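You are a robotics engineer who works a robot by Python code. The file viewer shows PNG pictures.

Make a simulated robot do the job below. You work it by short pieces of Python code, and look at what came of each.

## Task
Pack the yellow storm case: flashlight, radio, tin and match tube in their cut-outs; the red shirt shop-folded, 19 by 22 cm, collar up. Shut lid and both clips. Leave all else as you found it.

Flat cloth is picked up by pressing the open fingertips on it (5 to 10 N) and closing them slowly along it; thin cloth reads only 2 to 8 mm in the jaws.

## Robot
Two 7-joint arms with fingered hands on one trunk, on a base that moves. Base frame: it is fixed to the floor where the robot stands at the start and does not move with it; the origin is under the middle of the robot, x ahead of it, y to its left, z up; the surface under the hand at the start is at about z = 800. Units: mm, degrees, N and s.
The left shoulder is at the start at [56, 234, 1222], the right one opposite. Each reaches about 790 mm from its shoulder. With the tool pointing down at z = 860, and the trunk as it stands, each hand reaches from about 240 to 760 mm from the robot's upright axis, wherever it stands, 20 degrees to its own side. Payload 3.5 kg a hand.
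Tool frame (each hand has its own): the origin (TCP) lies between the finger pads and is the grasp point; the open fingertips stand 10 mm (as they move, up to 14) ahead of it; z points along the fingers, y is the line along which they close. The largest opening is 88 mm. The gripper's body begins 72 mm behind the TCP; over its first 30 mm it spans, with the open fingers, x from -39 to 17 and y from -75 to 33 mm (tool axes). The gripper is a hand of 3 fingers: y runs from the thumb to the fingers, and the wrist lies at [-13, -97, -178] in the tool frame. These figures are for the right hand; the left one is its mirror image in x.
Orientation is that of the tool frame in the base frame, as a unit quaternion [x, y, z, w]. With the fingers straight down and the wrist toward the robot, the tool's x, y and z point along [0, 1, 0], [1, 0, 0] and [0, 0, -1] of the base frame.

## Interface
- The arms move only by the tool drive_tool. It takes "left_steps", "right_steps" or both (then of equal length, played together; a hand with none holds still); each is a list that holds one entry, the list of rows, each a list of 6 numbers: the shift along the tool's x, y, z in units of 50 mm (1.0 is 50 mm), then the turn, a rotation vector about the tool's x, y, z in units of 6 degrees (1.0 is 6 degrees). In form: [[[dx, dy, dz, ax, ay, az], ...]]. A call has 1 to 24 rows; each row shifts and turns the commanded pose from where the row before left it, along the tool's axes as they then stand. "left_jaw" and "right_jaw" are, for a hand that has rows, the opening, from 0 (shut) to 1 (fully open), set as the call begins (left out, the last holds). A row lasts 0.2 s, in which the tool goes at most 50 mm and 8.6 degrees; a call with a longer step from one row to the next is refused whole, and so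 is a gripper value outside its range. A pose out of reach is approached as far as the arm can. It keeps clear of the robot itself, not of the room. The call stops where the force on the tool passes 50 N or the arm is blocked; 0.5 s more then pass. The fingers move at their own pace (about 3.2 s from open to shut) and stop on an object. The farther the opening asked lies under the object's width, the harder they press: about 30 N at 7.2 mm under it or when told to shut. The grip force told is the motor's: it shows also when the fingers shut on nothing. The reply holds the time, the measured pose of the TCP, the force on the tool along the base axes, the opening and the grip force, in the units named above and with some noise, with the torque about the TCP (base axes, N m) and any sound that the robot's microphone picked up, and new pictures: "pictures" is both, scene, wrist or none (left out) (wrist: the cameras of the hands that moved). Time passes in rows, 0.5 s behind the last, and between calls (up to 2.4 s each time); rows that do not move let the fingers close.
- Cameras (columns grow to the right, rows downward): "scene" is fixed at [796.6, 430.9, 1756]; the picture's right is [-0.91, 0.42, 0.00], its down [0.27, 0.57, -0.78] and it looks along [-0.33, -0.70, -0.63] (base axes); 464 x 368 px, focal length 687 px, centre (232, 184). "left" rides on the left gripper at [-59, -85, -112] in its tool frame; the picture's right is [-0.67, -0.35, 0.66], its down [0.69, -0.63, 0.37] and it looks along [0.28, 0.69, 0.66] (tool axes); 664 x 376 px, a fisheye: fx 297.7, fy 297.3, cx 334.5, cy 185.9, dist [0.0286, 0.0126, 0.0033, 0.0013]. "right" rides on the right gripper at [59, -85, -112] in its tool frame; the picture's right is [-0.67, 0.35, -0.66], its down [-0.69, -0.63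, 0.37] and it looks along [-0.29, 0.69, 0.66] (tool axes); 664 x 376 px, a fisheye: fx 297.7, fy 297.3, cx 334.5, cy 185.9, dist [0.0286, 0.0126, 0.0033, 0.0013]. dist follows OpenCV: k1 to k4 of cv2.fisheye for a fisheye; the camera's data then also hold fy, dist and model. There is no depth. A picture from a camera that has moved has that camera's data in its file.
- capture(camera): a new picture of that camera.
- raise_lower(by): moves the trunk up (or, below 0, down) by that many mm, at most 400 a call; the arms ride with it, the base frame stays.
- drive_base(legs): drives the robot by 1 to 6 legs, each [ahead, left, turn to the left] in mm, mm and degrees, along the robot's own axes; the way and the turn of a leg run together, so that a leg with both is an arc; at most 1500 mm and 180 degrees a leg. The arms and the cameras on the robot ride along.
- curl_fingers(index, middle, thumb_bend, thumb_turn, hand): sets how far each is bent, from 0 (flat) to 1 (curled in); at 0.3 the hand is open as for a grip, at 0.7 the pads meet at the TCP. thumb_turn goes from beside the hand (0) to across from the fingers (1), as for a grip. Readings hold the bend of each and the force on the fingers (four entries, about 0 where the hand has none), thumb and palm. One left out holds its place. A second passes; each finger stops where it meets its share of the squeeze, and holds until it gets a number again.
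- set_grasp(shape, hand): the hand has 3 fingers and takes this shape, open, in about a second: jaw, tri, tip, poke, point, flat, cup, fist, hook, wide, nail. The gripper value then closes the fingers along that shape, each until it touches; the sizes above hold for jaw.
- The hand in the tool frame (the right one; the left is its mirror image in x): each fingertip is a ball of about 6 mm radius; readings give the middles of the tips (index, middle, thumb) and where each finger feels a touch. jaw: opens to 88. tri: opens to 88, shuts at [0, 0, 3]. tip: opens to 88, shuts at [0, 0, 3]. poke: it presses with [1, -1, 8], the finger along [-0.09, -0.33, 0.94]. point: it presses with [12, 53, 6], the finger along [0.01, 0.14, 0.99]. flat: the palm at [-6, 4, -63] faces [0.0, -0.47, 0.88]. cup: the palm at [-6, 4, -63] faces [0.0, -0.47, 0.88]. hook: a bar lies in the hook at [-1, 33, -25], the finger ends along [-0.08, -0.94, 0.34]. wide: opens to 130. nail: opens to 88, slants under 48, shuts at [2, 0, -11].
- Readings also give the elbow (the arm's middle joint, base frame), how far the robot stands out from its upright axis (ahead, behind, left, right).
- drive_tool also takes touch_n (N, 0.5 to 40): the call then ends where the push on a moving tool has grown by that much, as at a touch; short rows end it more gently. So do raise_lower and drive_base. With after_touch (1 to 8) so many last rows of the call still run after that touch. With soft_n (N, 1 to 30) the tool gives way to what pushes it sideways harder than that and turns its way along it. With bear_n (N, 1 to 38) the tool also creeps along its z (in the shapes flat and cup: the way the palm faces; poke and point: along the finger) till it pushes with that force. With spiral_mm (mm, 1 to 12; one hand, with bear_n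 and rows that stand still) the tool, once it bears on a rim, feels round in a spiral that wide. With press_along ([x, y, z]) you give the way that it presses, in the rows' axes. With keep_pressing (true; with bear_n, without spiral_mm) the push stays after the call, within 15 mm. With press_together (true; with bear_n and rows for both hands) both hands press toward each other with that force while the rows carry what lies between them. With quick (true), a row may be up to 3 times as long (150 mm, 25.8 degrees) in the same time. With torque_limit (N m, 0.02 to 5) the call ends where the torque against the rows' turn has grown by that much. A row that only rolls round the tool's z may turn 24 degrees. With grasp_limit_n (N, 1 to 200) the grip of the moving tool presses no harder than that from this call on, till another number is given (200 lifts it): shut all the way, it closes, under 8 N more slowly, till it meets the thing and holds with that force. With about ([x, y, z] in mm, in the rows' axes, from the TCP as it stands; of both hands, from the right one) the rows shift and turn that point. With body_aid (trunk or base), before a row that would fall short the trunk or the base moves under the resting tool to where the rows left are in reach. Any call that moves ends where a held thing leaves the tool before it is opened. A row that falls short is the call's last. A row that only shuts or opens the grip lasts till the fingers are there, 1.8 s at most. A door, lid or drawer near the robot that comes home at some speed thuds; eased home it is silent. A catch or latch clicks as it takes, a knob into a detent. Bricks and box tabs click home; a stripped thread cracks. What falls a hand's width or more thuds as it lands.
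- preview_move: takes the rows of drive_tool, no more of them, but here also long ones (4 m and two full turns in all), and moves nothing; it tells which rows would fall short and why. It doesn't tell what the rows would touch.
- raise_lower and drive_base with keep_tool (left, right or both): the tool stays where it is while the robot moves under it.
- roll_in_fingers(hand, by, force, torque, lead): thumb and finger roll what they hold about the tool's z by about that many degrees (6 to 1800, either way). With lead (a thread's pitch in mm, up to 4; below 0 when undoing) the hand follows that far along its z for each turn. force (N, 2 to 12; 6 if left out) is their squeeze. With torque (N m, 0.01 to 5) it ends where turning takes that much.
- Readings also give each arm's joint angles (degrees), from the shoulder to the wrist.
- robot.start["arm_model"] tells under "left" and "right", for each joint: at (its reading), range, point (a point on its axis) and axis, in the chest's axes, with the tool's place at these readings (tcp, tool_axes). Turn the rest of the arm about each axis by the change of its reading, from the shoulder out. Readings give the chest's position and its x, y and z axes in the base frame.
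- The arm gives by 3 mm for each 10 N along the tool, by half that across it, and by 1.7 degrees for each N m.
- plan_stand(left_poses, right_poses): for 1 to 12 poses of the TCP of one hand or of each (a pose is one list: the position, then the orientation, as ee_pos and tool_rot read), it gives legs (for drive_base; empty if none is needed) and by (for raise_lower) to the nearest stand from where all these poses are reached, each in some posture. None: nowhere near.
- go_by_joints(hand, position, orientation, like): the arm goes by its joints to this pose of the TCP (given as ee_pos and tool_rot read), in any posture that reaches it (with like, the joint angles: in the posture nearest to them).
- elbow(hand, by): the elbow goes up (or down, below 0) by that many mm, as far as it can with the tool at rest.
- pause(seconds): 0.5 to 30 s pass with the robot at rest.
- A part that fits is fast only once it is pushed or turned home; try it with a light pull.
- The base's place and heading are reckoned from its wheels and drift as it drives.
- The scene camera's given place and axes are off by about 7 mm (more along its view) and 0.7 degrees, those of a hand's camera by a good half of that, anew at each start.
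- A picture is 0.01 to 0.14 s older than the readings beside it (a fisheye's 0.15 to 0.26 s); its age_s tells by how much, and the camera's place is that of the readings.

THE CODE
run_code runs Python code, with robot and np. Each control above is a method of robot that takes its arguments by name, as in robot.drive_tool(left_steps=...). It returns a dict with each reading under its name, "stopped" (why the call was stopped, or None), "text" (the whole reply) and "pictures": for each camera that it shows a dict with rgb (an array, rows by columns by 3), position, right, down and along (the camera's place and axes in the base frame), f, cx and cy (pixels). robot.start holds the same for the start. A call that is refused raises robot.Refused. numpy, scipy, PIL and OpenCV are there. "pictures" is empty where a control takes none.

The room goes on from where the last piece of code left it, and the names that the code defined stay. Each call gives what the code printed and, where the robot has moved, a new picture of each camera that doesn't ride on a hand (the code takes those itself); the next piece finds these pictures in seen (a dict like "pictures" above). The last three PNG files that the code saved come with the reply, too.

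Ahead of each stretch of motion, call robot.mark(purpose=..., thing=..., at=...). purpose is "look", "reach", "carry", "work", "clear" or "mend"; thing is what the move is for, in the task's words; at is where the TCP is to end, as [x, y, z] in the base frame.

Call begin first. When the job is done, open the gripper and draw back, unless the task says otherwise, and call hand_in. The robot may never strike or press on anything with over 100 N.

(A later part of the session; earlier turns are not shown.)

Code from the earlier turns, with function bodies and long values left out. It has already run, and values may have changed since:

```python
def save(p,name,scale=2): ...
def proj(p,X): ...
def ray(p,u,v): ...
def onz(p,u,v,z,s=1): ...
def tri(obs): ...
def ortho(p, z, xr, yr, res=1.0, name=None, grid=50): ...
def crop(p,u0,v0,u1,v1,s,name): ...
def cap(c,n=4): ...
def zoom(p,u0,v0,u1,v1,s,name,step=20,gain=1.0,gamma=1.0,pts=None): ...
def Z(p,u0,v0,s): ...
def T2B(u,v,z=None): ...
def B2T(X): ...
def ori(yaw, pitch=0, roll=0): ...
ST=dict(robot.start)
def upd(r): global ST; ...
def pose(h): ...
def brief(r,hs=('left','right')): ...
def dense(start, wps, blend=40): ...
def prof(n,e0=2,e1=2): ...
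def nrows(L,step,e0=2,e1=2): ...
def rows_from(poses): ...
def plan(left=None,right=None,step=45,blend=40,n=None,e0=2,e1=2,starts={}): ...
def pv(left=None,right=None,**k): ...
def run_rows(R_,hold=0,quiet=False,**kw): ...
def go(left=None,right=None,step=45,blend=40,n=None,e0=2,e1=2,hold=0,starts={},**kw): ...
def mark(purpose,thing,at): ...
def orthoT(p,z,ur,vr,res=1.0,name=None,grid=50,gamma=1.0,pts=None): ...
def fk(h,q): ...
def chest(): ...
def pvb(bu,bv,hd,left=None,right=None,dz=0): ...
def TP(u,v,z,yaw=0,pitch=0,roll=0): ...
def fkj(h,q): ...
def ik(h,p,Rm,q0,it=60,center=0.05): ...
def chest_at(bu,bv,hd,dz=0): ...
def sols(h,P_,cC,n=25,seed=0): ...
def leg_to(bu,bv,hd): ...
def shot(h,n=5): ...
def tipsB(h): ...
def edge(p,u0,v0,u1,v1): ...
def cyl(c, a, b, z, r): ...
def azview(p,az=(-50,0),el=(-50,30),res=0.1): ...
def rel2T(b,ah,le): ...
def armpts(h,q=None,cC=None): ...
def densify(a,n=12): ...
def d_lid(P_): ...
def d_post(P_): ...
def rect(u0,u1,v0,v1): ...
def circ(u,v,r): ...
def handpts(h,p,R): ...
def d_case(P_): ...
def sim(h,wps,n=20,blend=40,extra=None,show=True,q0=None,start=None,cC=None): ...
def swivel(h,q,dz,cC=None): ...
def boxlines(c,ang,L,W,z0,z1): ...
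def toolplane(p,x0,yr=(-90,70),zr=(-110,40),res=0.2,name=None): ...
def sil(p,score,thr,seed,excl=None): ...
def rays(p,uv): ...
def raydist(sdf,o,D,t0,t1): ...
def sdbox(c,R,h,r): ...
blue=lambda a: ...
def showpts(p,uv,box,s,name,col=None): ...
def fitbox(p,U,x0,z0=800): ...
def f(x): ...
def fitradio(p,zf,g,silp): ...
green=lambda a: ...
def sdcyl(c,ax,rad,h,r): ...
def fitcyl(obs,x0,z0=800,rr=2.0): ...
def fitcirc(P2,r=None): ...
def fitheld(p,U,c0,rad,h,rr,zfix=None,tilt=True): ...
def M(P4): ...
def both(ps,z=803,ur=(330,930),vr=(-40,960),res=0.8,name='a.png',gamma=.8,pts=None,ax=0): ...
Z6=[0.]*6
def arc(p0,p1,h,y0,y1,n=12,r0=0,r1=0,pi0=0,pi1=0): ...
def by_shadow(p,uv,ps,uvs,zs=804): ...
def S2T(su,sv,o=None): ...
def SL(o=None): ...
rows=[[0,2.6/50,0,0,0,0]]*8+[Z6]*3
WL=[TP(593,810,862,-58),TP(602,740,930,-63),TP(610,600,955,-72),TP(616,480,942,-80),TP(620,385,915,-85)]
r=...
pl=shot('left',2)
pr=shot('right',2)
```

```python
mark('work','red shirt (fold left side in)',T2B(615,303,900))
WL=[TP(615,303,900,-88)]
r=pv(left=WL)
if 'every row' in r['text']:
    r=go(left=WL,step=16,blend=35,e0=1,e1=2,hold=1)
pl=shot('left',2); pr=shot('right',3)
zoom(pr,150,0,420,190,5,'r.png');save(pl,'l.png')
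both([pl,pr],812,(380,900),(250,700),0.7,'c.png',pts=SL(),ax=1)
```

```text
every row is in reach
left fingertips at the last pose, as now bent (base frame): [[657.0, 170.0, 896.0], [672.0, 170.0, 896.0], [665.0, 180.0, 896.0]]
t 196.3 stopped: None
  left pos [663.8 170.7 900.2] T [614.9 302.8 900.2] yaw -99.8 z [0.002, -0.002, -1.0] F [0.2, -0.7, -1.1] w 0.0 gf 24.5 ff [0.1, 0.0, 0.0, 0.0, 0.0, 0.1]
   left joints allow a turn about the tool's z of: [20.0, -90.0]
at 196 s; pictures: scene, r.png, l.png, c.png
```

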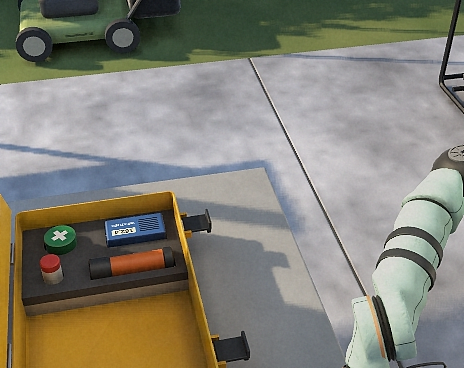

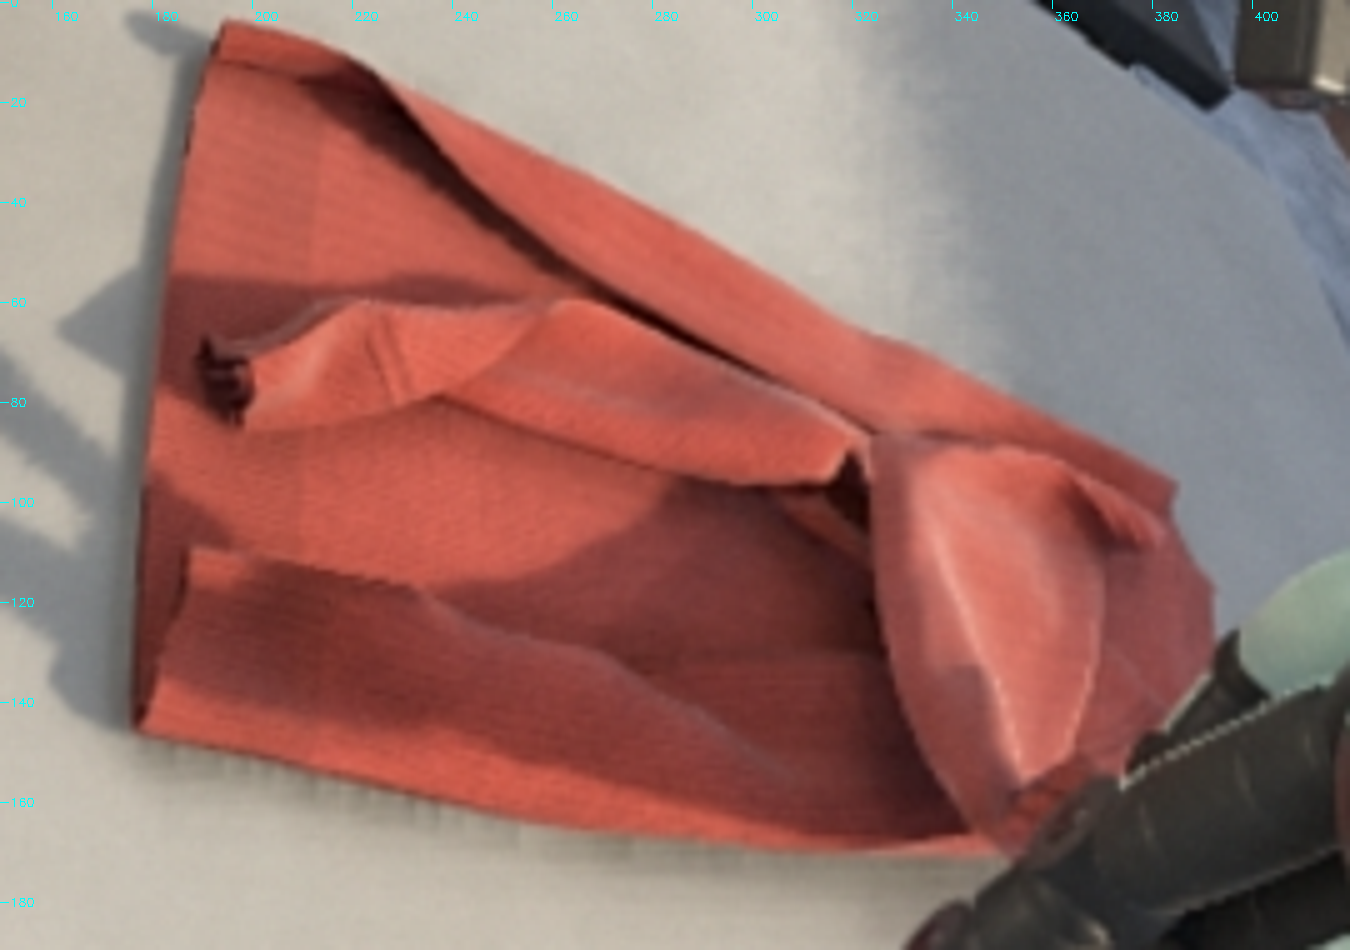

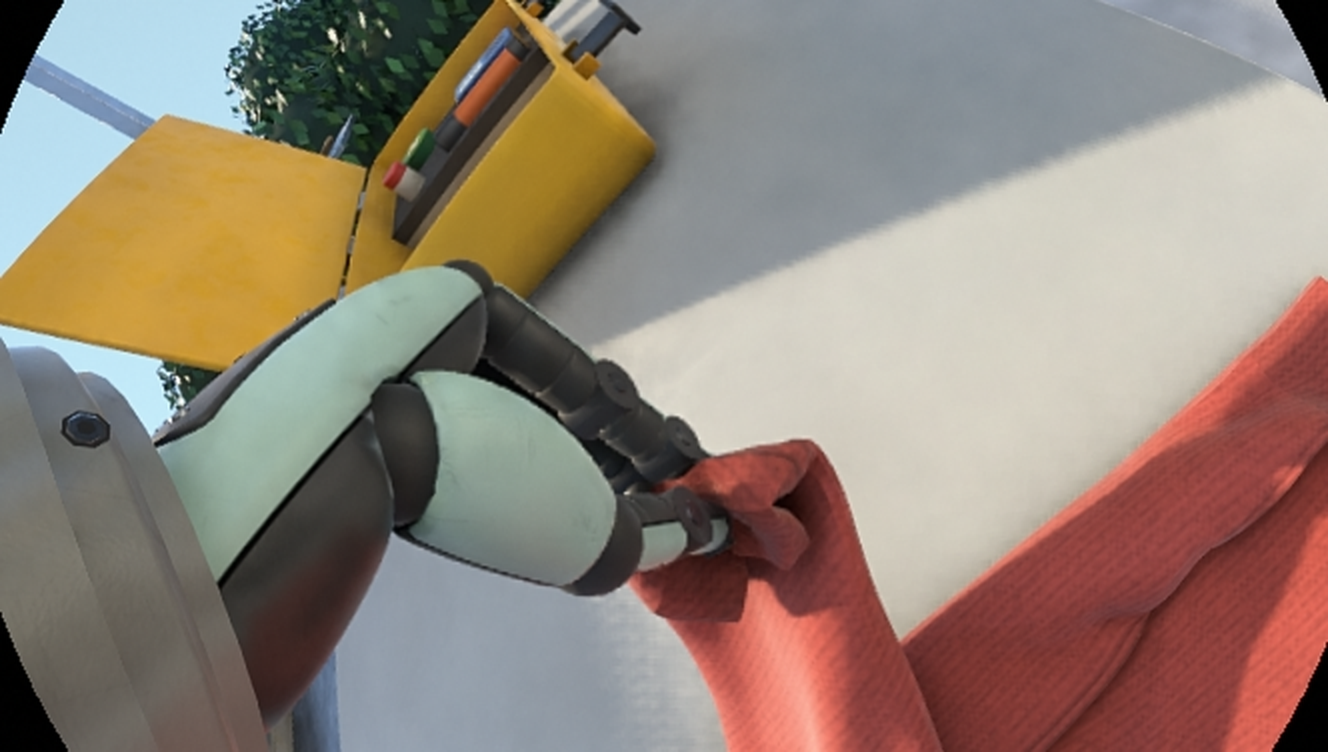

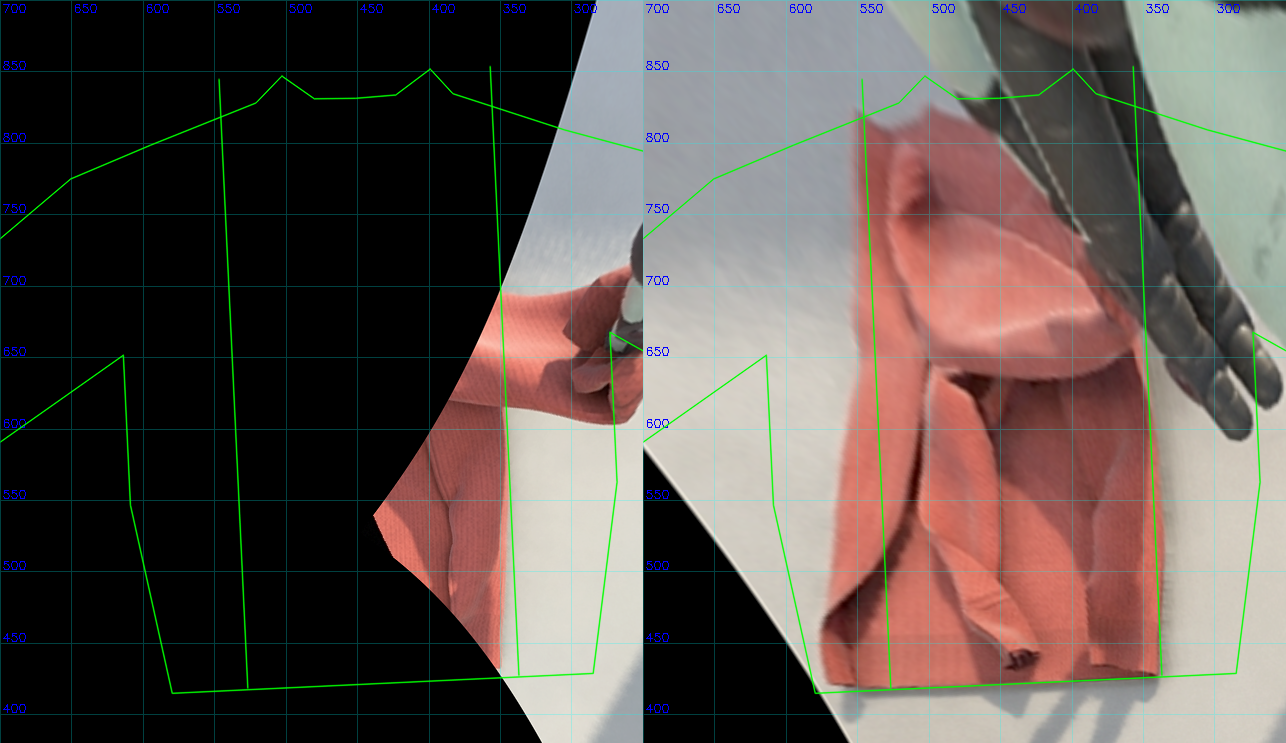

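```python
mark('work','red shirt (fold left sleeve down)',T2B(490,392,852))
WL=[TP(640,287,897,-88)]
r=pv(left=WL)
if 'every row' in r['text']:
    r=go(left=WL,step=12,e0=1,e1=1)
pr=shot('right',3);p1=pr
WL=[TP(592,310,885,-68),TP(530,358,868,-36),TP(490,392,852,-12)]
r=pv(left=WL)
if 'every row' in r['text']:
    r=go(left=WL,step=22,blend=30,e0=1,e1=2,hold=1)
pl=shot('left',2); pr=shot('right',3)
zoom(pr,150,0,420,190,5,'r.png');save(pl,'l.png')
both([p1,pr],812,(380,900),(250,700),0.7,'c.png',pts=SL(),ax=1)
```

```text
every row is in reach
left fingertips at the last pose, as now bent (base frame): [[678.0, 150.0, 893.0], [693.0, 150.0, 893.0], [686.0, 160.0, 893.0]]
t 197.9 stopped: None
  left pos [685.4 150.3 897. ] T [640.2 287.3 897. ] yaw -99.8 z [0.002, -0.002, -1.0] F [-0.3, 0.5, -0.4] w 0.0 gf 25.0 ff [0.0, 0.0, 0.0, 0.0, 0.0, 0.0]
   left joints allow a turn about the tool's z of: [10.0, -90.0]
every row is in reach
left fingertips at the last pose, as now bent (base frame): [[559.0, 277.0, 850.0], [563.0, 292.0, 850.0], [551.0, 287.0, 850.0]]
t 202.5 stopped: None
  left pos [560.  284.4 853.1] T [490.  392.9 853.1] yaw -23.9 z [-0.003, 0.001, -1.0] F [0.4, -0.5, -0.6] w 0.0 gf 24.7 ff [0.0, 0.0, 0.0, 0.1, 0.0, 0.0]
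   left joints allow a turn about the tool's z of: [240.0, -30.0]
at 203 s; pictures: scene, r.png, l.png, c.png
```

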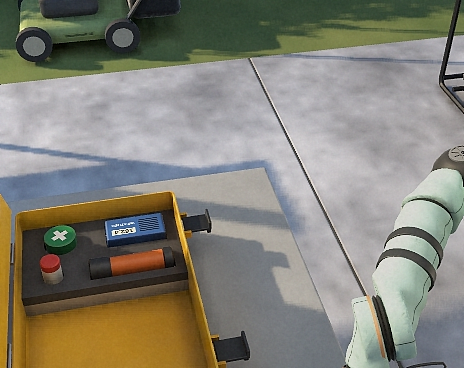

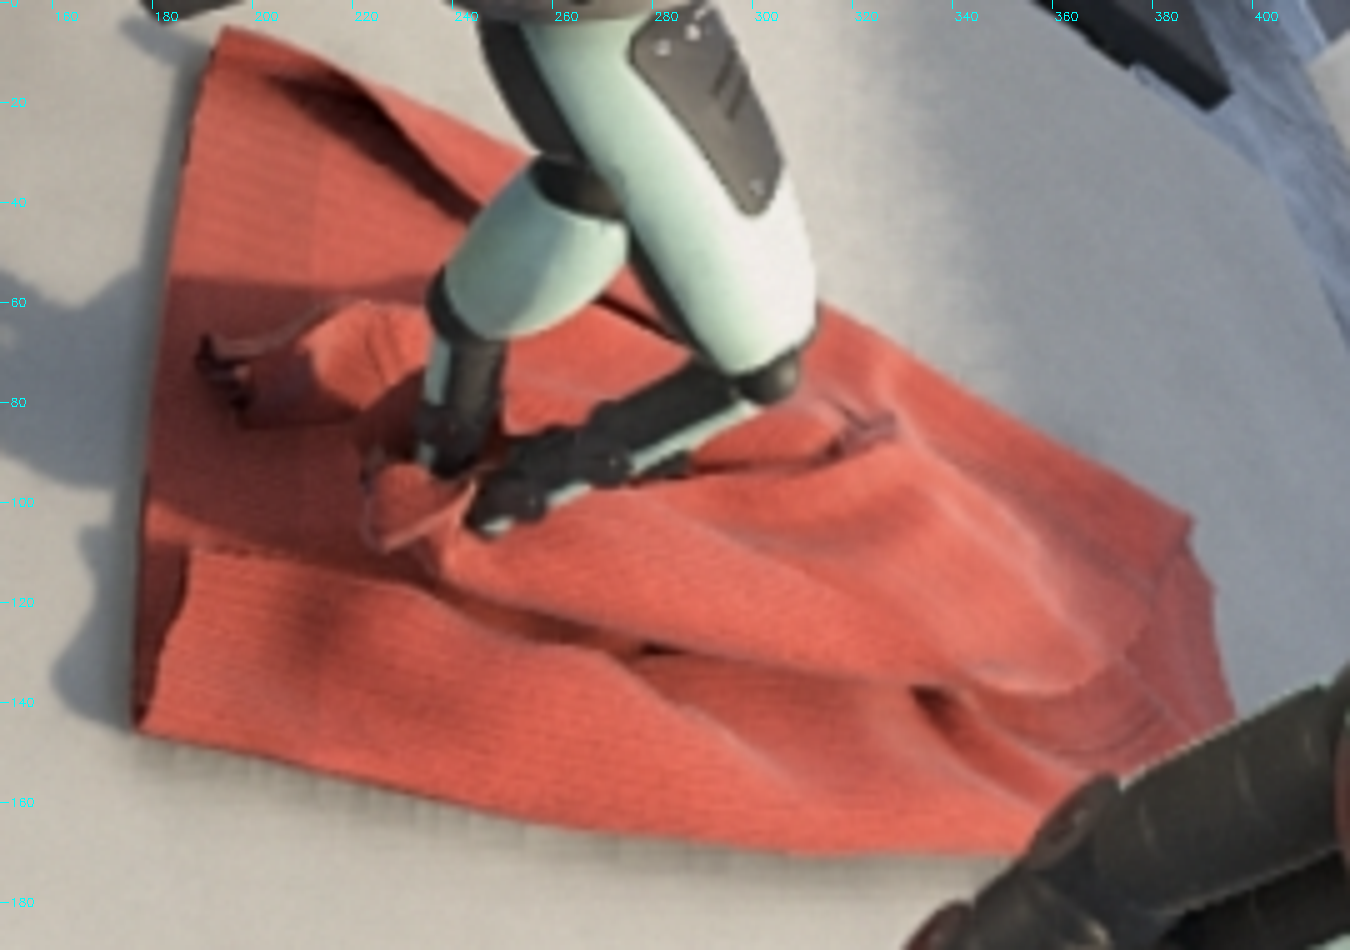

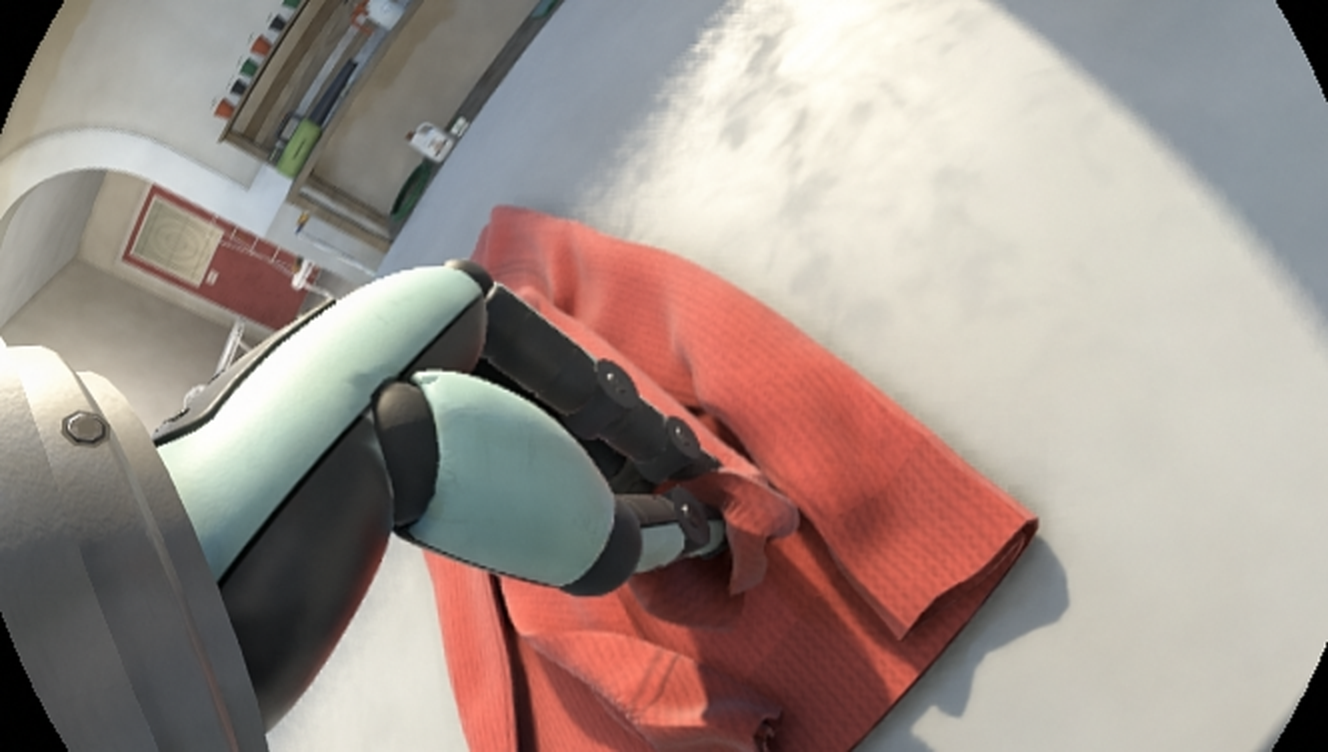

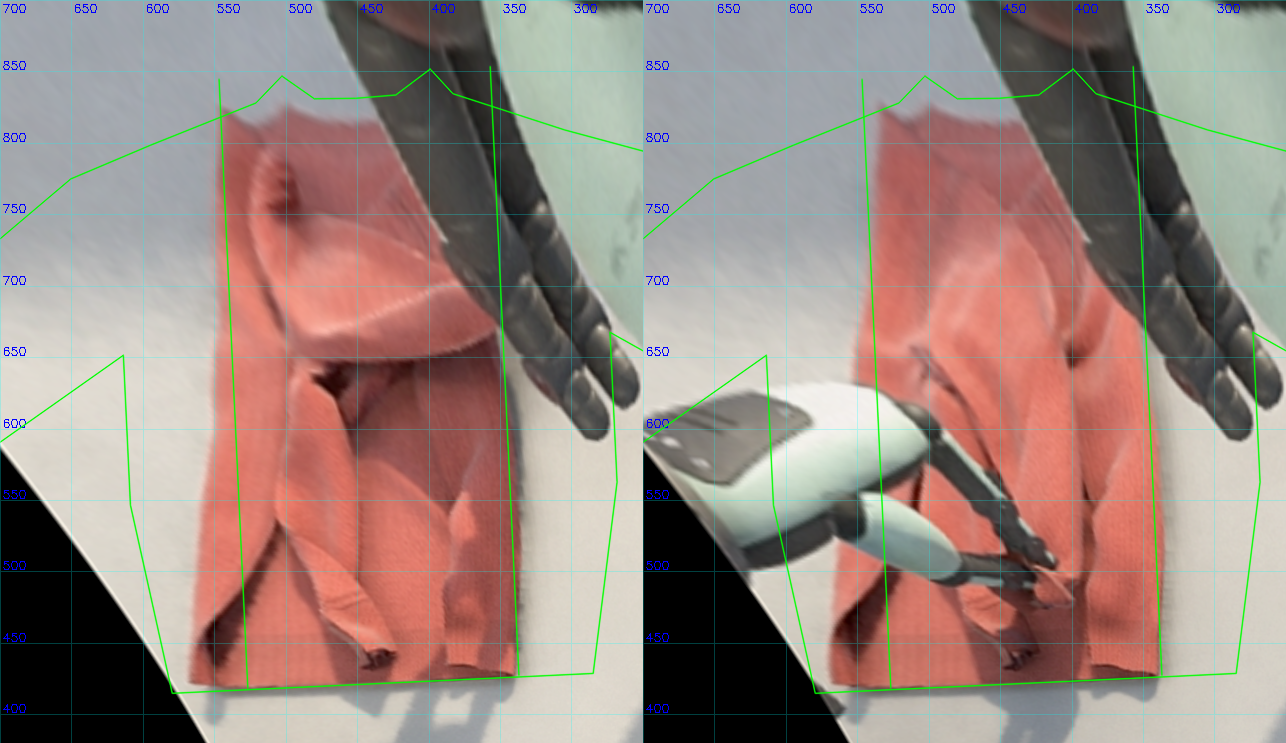

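```python
mark('carry','red shirt (left cuff)',T2B(489,400,828))
r=go(left=[TP(489,400,828,-6)],step=12,e0=1,e1=1)
mark('clear','red shirt (left cuff)',T2B(489,400,860))
r=go(left=[TP(486,400,830,-6)],n=4,e0=0,e1=0,left_jaw=0.40)
mark('reach','red shirt (left hem corner)',T2B(448,556,868))
WL=[TP(484,405,872,-12),TP(465,490,890,-48),TP(448,556,868,-76)]
r=pv(left=WL)
if 'every row' in r['text']:
    r=go(left=WL,step=30,blend=30,e0=1,e1=2,hold=1)
pl=shot('left',3); pr=shot('right',3)
zoom(pr,150,0,420,190,5,'r.png');zoom(pl,240,100,520,376,4,'l.png',gamma=.8)
both([pl,pr],812,(380,900),(250,700),0.7,'c.png',pts=SL(),ax=1)
```

```text
t 204.1 stopped: None
  left pos [559.9 291.8 827.6] T [488.4 400.1 827.6] yaw -17.8 z [0.0, 0.003, -1.0] F [1.0, -0.7, -0.1] w 0.0 gf 24.8 ff [0.0, 0.0, 0.1, 0.0, 0.0, 0.0]
   left joints allow a turn about the tool's z of: [320.0, -30.0]
t 205.4 stopped: None
  left pos [557.3 291.2 829.9] T [486.  399.  829.9] yaw -17.8 z [0.003, 0.002, -1.0] F [1.5, 0.0, -1.9] w 34.7 gf 0.0 ff [0.0, 0.0, 0.0, 0.0, 0.1, 0.0]
   left joints allow a turn about the tool's z of: [90.0, -30.0]
every row is in reach
left fingertips at the last pose, as now bent (base frame): [[548.0, 429.0, 865.0], [562.0, 429.0, 864.0], [551.0, 478.0, 865.0]]
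t 209.6 stopped: None
  left pos [552.1 452.2 867.4] T [448.  555.5 867.4] yaw -87.7 z [0.0, -0.004, -1.0] F [-0.1, -0.7, -0.7] w 35.8 gf 0.0 ff [0.0, 0.1, 0.0, 0.1, 0.0, 0.0]
   left joints allow a turn about the tool's z of: [260.0, -120.0]
at 210 s; pictures: scene, r.png, l.png, c.png
```

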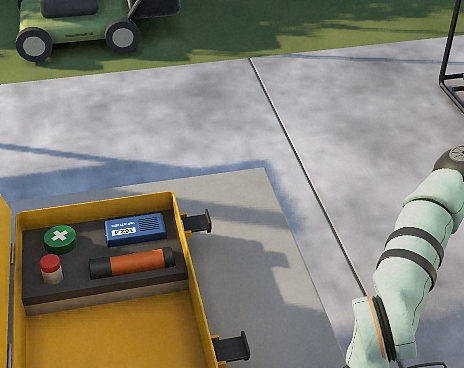

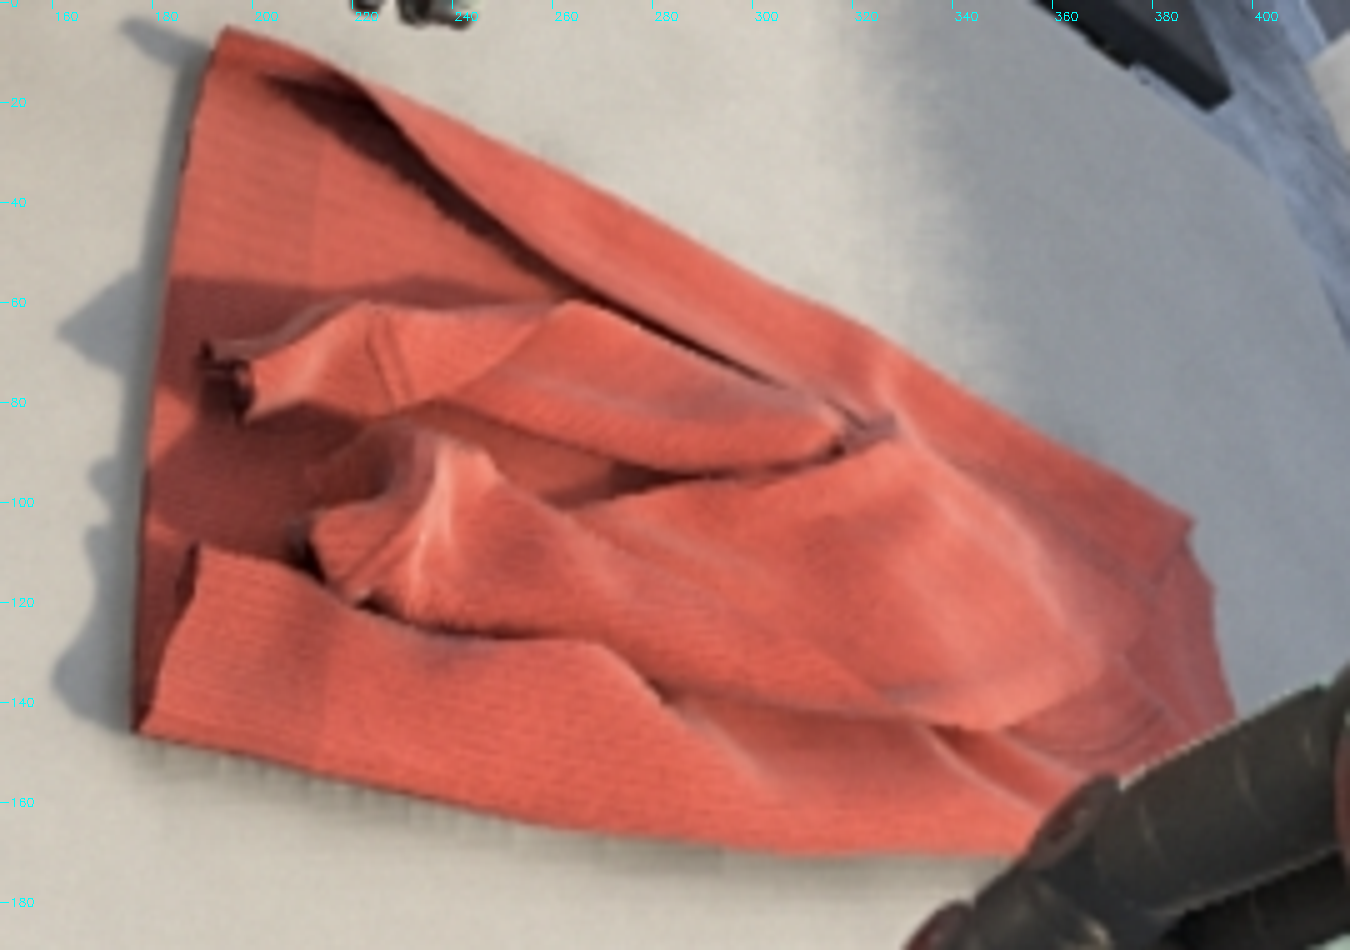

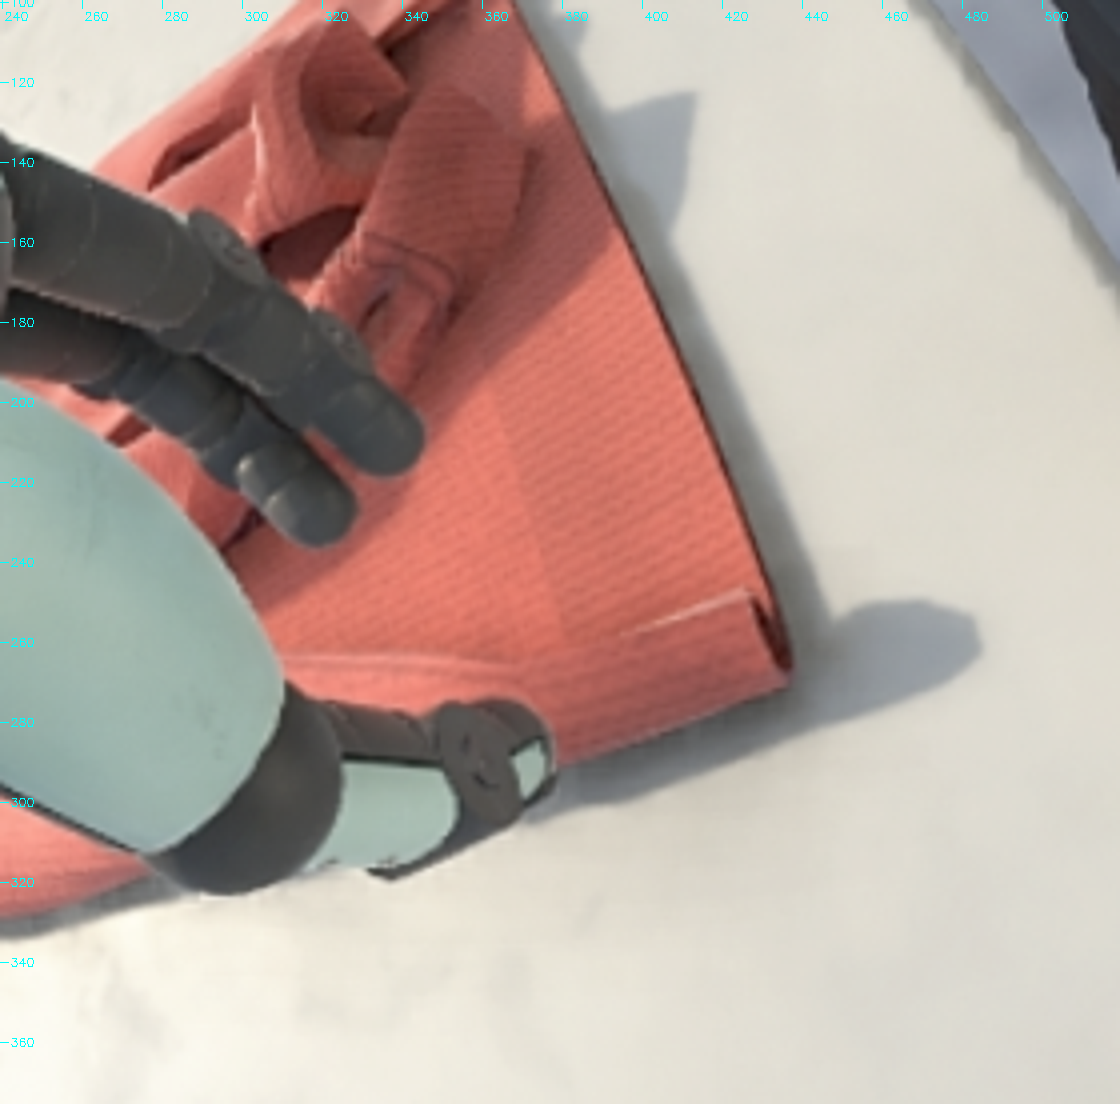

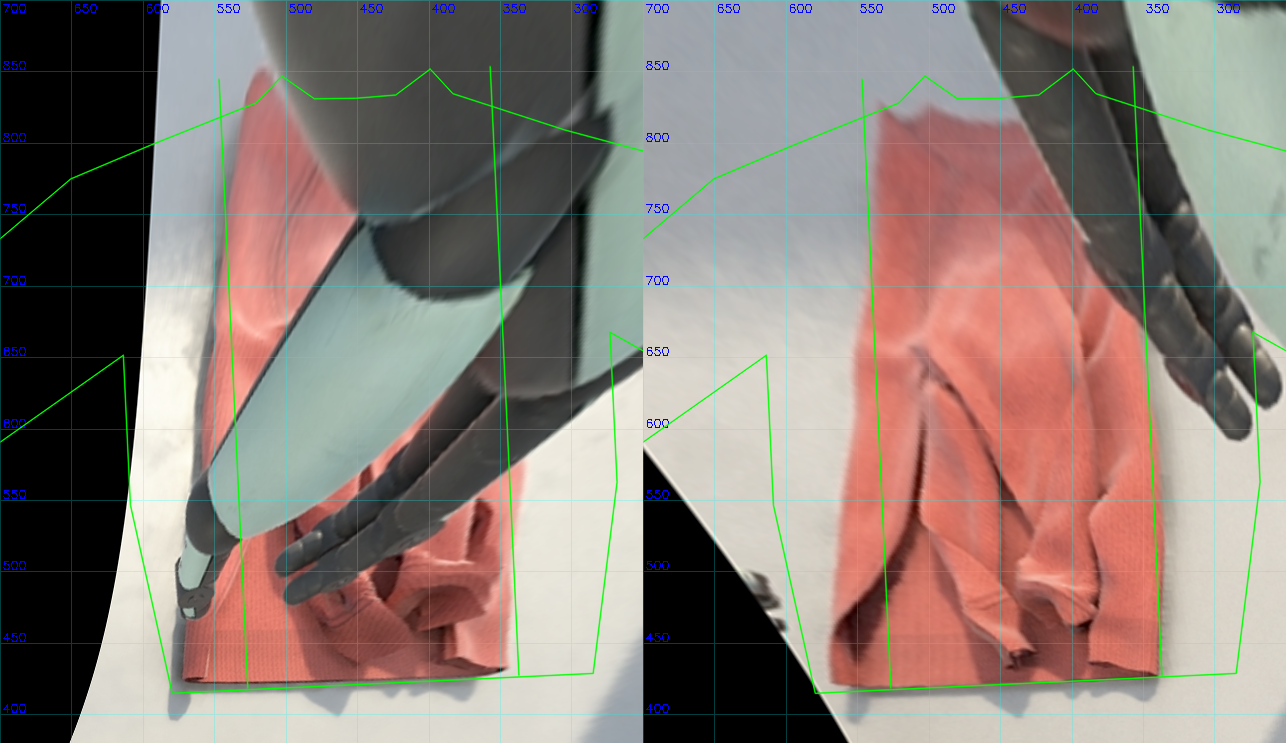

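```python
X,e=tri([(pl,426,246.5),(pr,194.5,5.5)]);print(B2T(X),e)
for uv in [(426,246.5),(397,258),(370,266),(340,263),(310,264)]:
    print(uv,[B2T(onz(pl,*uv,z))[:2].round(0).tolist() for z in (812,818,824)])
for uv in [(194.5,5.5),(205,9.5),(218,15),(230,26),(245,43)]:
    print(uv,[B2T(onz(pr,*uv,z))[:2].round(0).tolist() for z in (812,818,824)])
for uv in [(437,268),(380,291)]: print('outer',B2T(onz(pl,*uv,806)))
```

```text
[422.5 558.3 818.1] [1.5, 1.5]
(426, 246.5) [[426.0, 556.0], [424.0, 558.0], [422.0, 561.0]]
(397, 258) [[447.0, 554.0], [445.0, 556.0], [442.0, 559.0]]
(370, 266) [[468.0, 550.0], [465.0, 553.0], [461.0, 556.0]]
(340, 263) [[493.0, 537.0], [488.0, 541.0], [484.0, 544.0]]
(310, 264) [[523.0, 526.0], [517.0, 529.0], [512.0, 533.0]]
(194.5, 5.5) [[422.0, 566.0], [421.0, 558.0], [420.0, 549.0]]
(205, 9.5) [[438.0, 566.0], [437.0, 557.0], [435.0, 549.0]]
(218, 15) [[459.0, 565.0], [457.0, 556.0], [455.0, 547.0]]
(230, 26) [[479.0, 550.0], [477.0, 542.0], [474.0, 533.0]]
(245, 43) [[504.0, 525.0], [501.0, 517.0], [498.0, 510.0]]
outer [426.1 569.5 806. ]
outer [469.2 567.7 806. ]
at 210 s; pictures: none, as the robot has not moved
```

```python
mark('reach','red shirt (left hem corner)',T2B(456,557,813))
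r=go(left=[TP(456,557,835,-80),TP(456,557,813,-80)],step=16,blend=5,e0=1,e1=3,touch_n=8) if False else go(left=[TP(456,557,835,-80),TP(456,557,813,-80)],step=16,blend=5,e0=1,e1=3)
pl=shot('left',2);zoom(pl,260,140,480,350,5,'a.png',gamma=.8)
r=run_rows({'left':[Z6]*2},left_jaw=0,grasp_limit_n=25)
r=run_rows({'left':[Z6]*2}) if ST['left_grip_width']>2 else r
pl=shot('left',2);zoom(pl,260,140,480,350,5,'b.png',gamma=.8)
```

```text
t 211.2 stopped: None
  left pos [560.  452.7 812.7] T [455.6 557.7 812.7] yaw -91.7 z [-0.006, 0.0, -1.0] F [0.3, -0.4, 1.5] w 35.8 gf 0.0 ff [0.0, 0.0, 0.0, 0.0, 0.0, 0.1]
   left joints allow a turn about the tool's z of: [250.0, -130.0]
t 214.3 stopped: None
  left pos [560.  452.7 813. ] T [455.6 557.7 813. ] yaw -91.7 z [-0.006, 0.0, -1.0] F [0.3, -0.6, 1.9] w 0.0 gf 25.4 ff [0.1, 0.0, 0.1, 0.0, 0.0, 0.0]
   left joints allow a turn about the tool's z of: [250.0, -130.0]
at 214 s; pictures: scene, a.png, b.png
```

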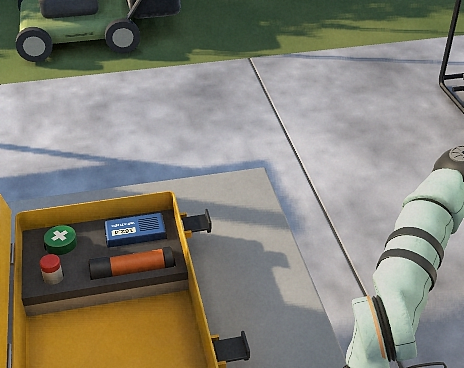

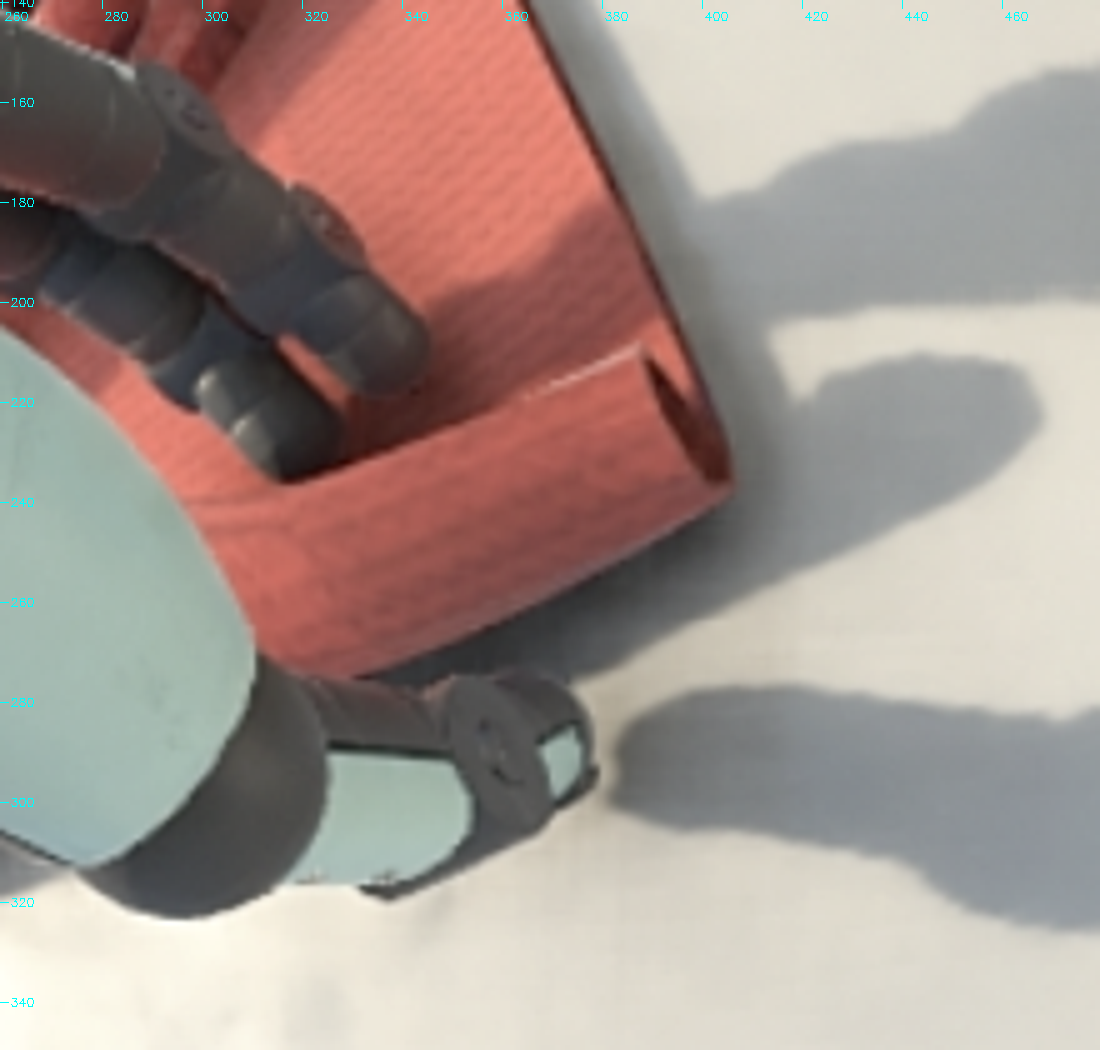

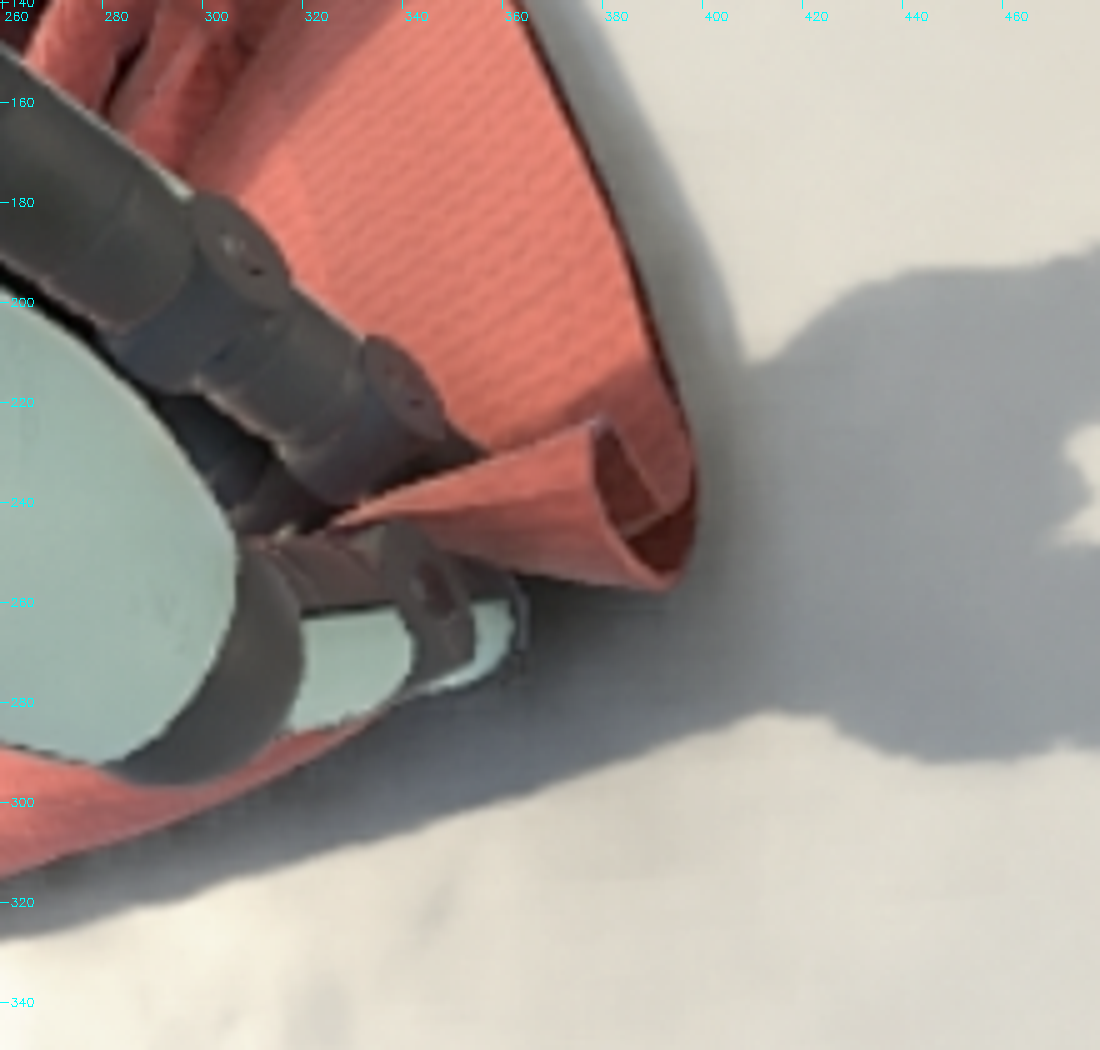

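```python
mark('work','red shirt (fold left side in)',T2B(453,504,830))
W=[TP(455,552,826,-80,-3),TP(455,536,837,-81,-9),TP(454,518,838,-83,-15),TP(453,504,831,-85,-20)]
r=pv(left=W)
if 'every row' in r['text']:
    r=go(left=W,step=11,blend=10,e0=1,e1=1,hold=1)
pl=shot('left',3); pr=shot('right',3)
zoom(pr,150,0,420,190,5,'r.png');save(pl,'l.png')
both([pl,pr],810,(380,900),(250,700),0.7,'c.png',pts=SL(),ax=1)
```

```text
every row is in reach
left fingertips at the last pose, as now bent (base frame): [[541.0, 401.0, 827.0], [555.0, 401.0, 827.0], [548.0, 410.0, 831.0]]
t 217.4 stopped: None
  left pos [546.6 400.3 831.1] T [453.2 503.6 831.1] yaw -96.6 z [0.044, 0.344, -0.938] F [-0.8, 0.4, -1.1] w 0.0 gf 25.5 ff [0.0, 0.1, 0.0, 0.1, 0.0, 0.0]
   left joints allow a turn about the tool's z of: [260.0, -80.0]
at 218 s; pictures: scene, r.png, l.png, c.png
```

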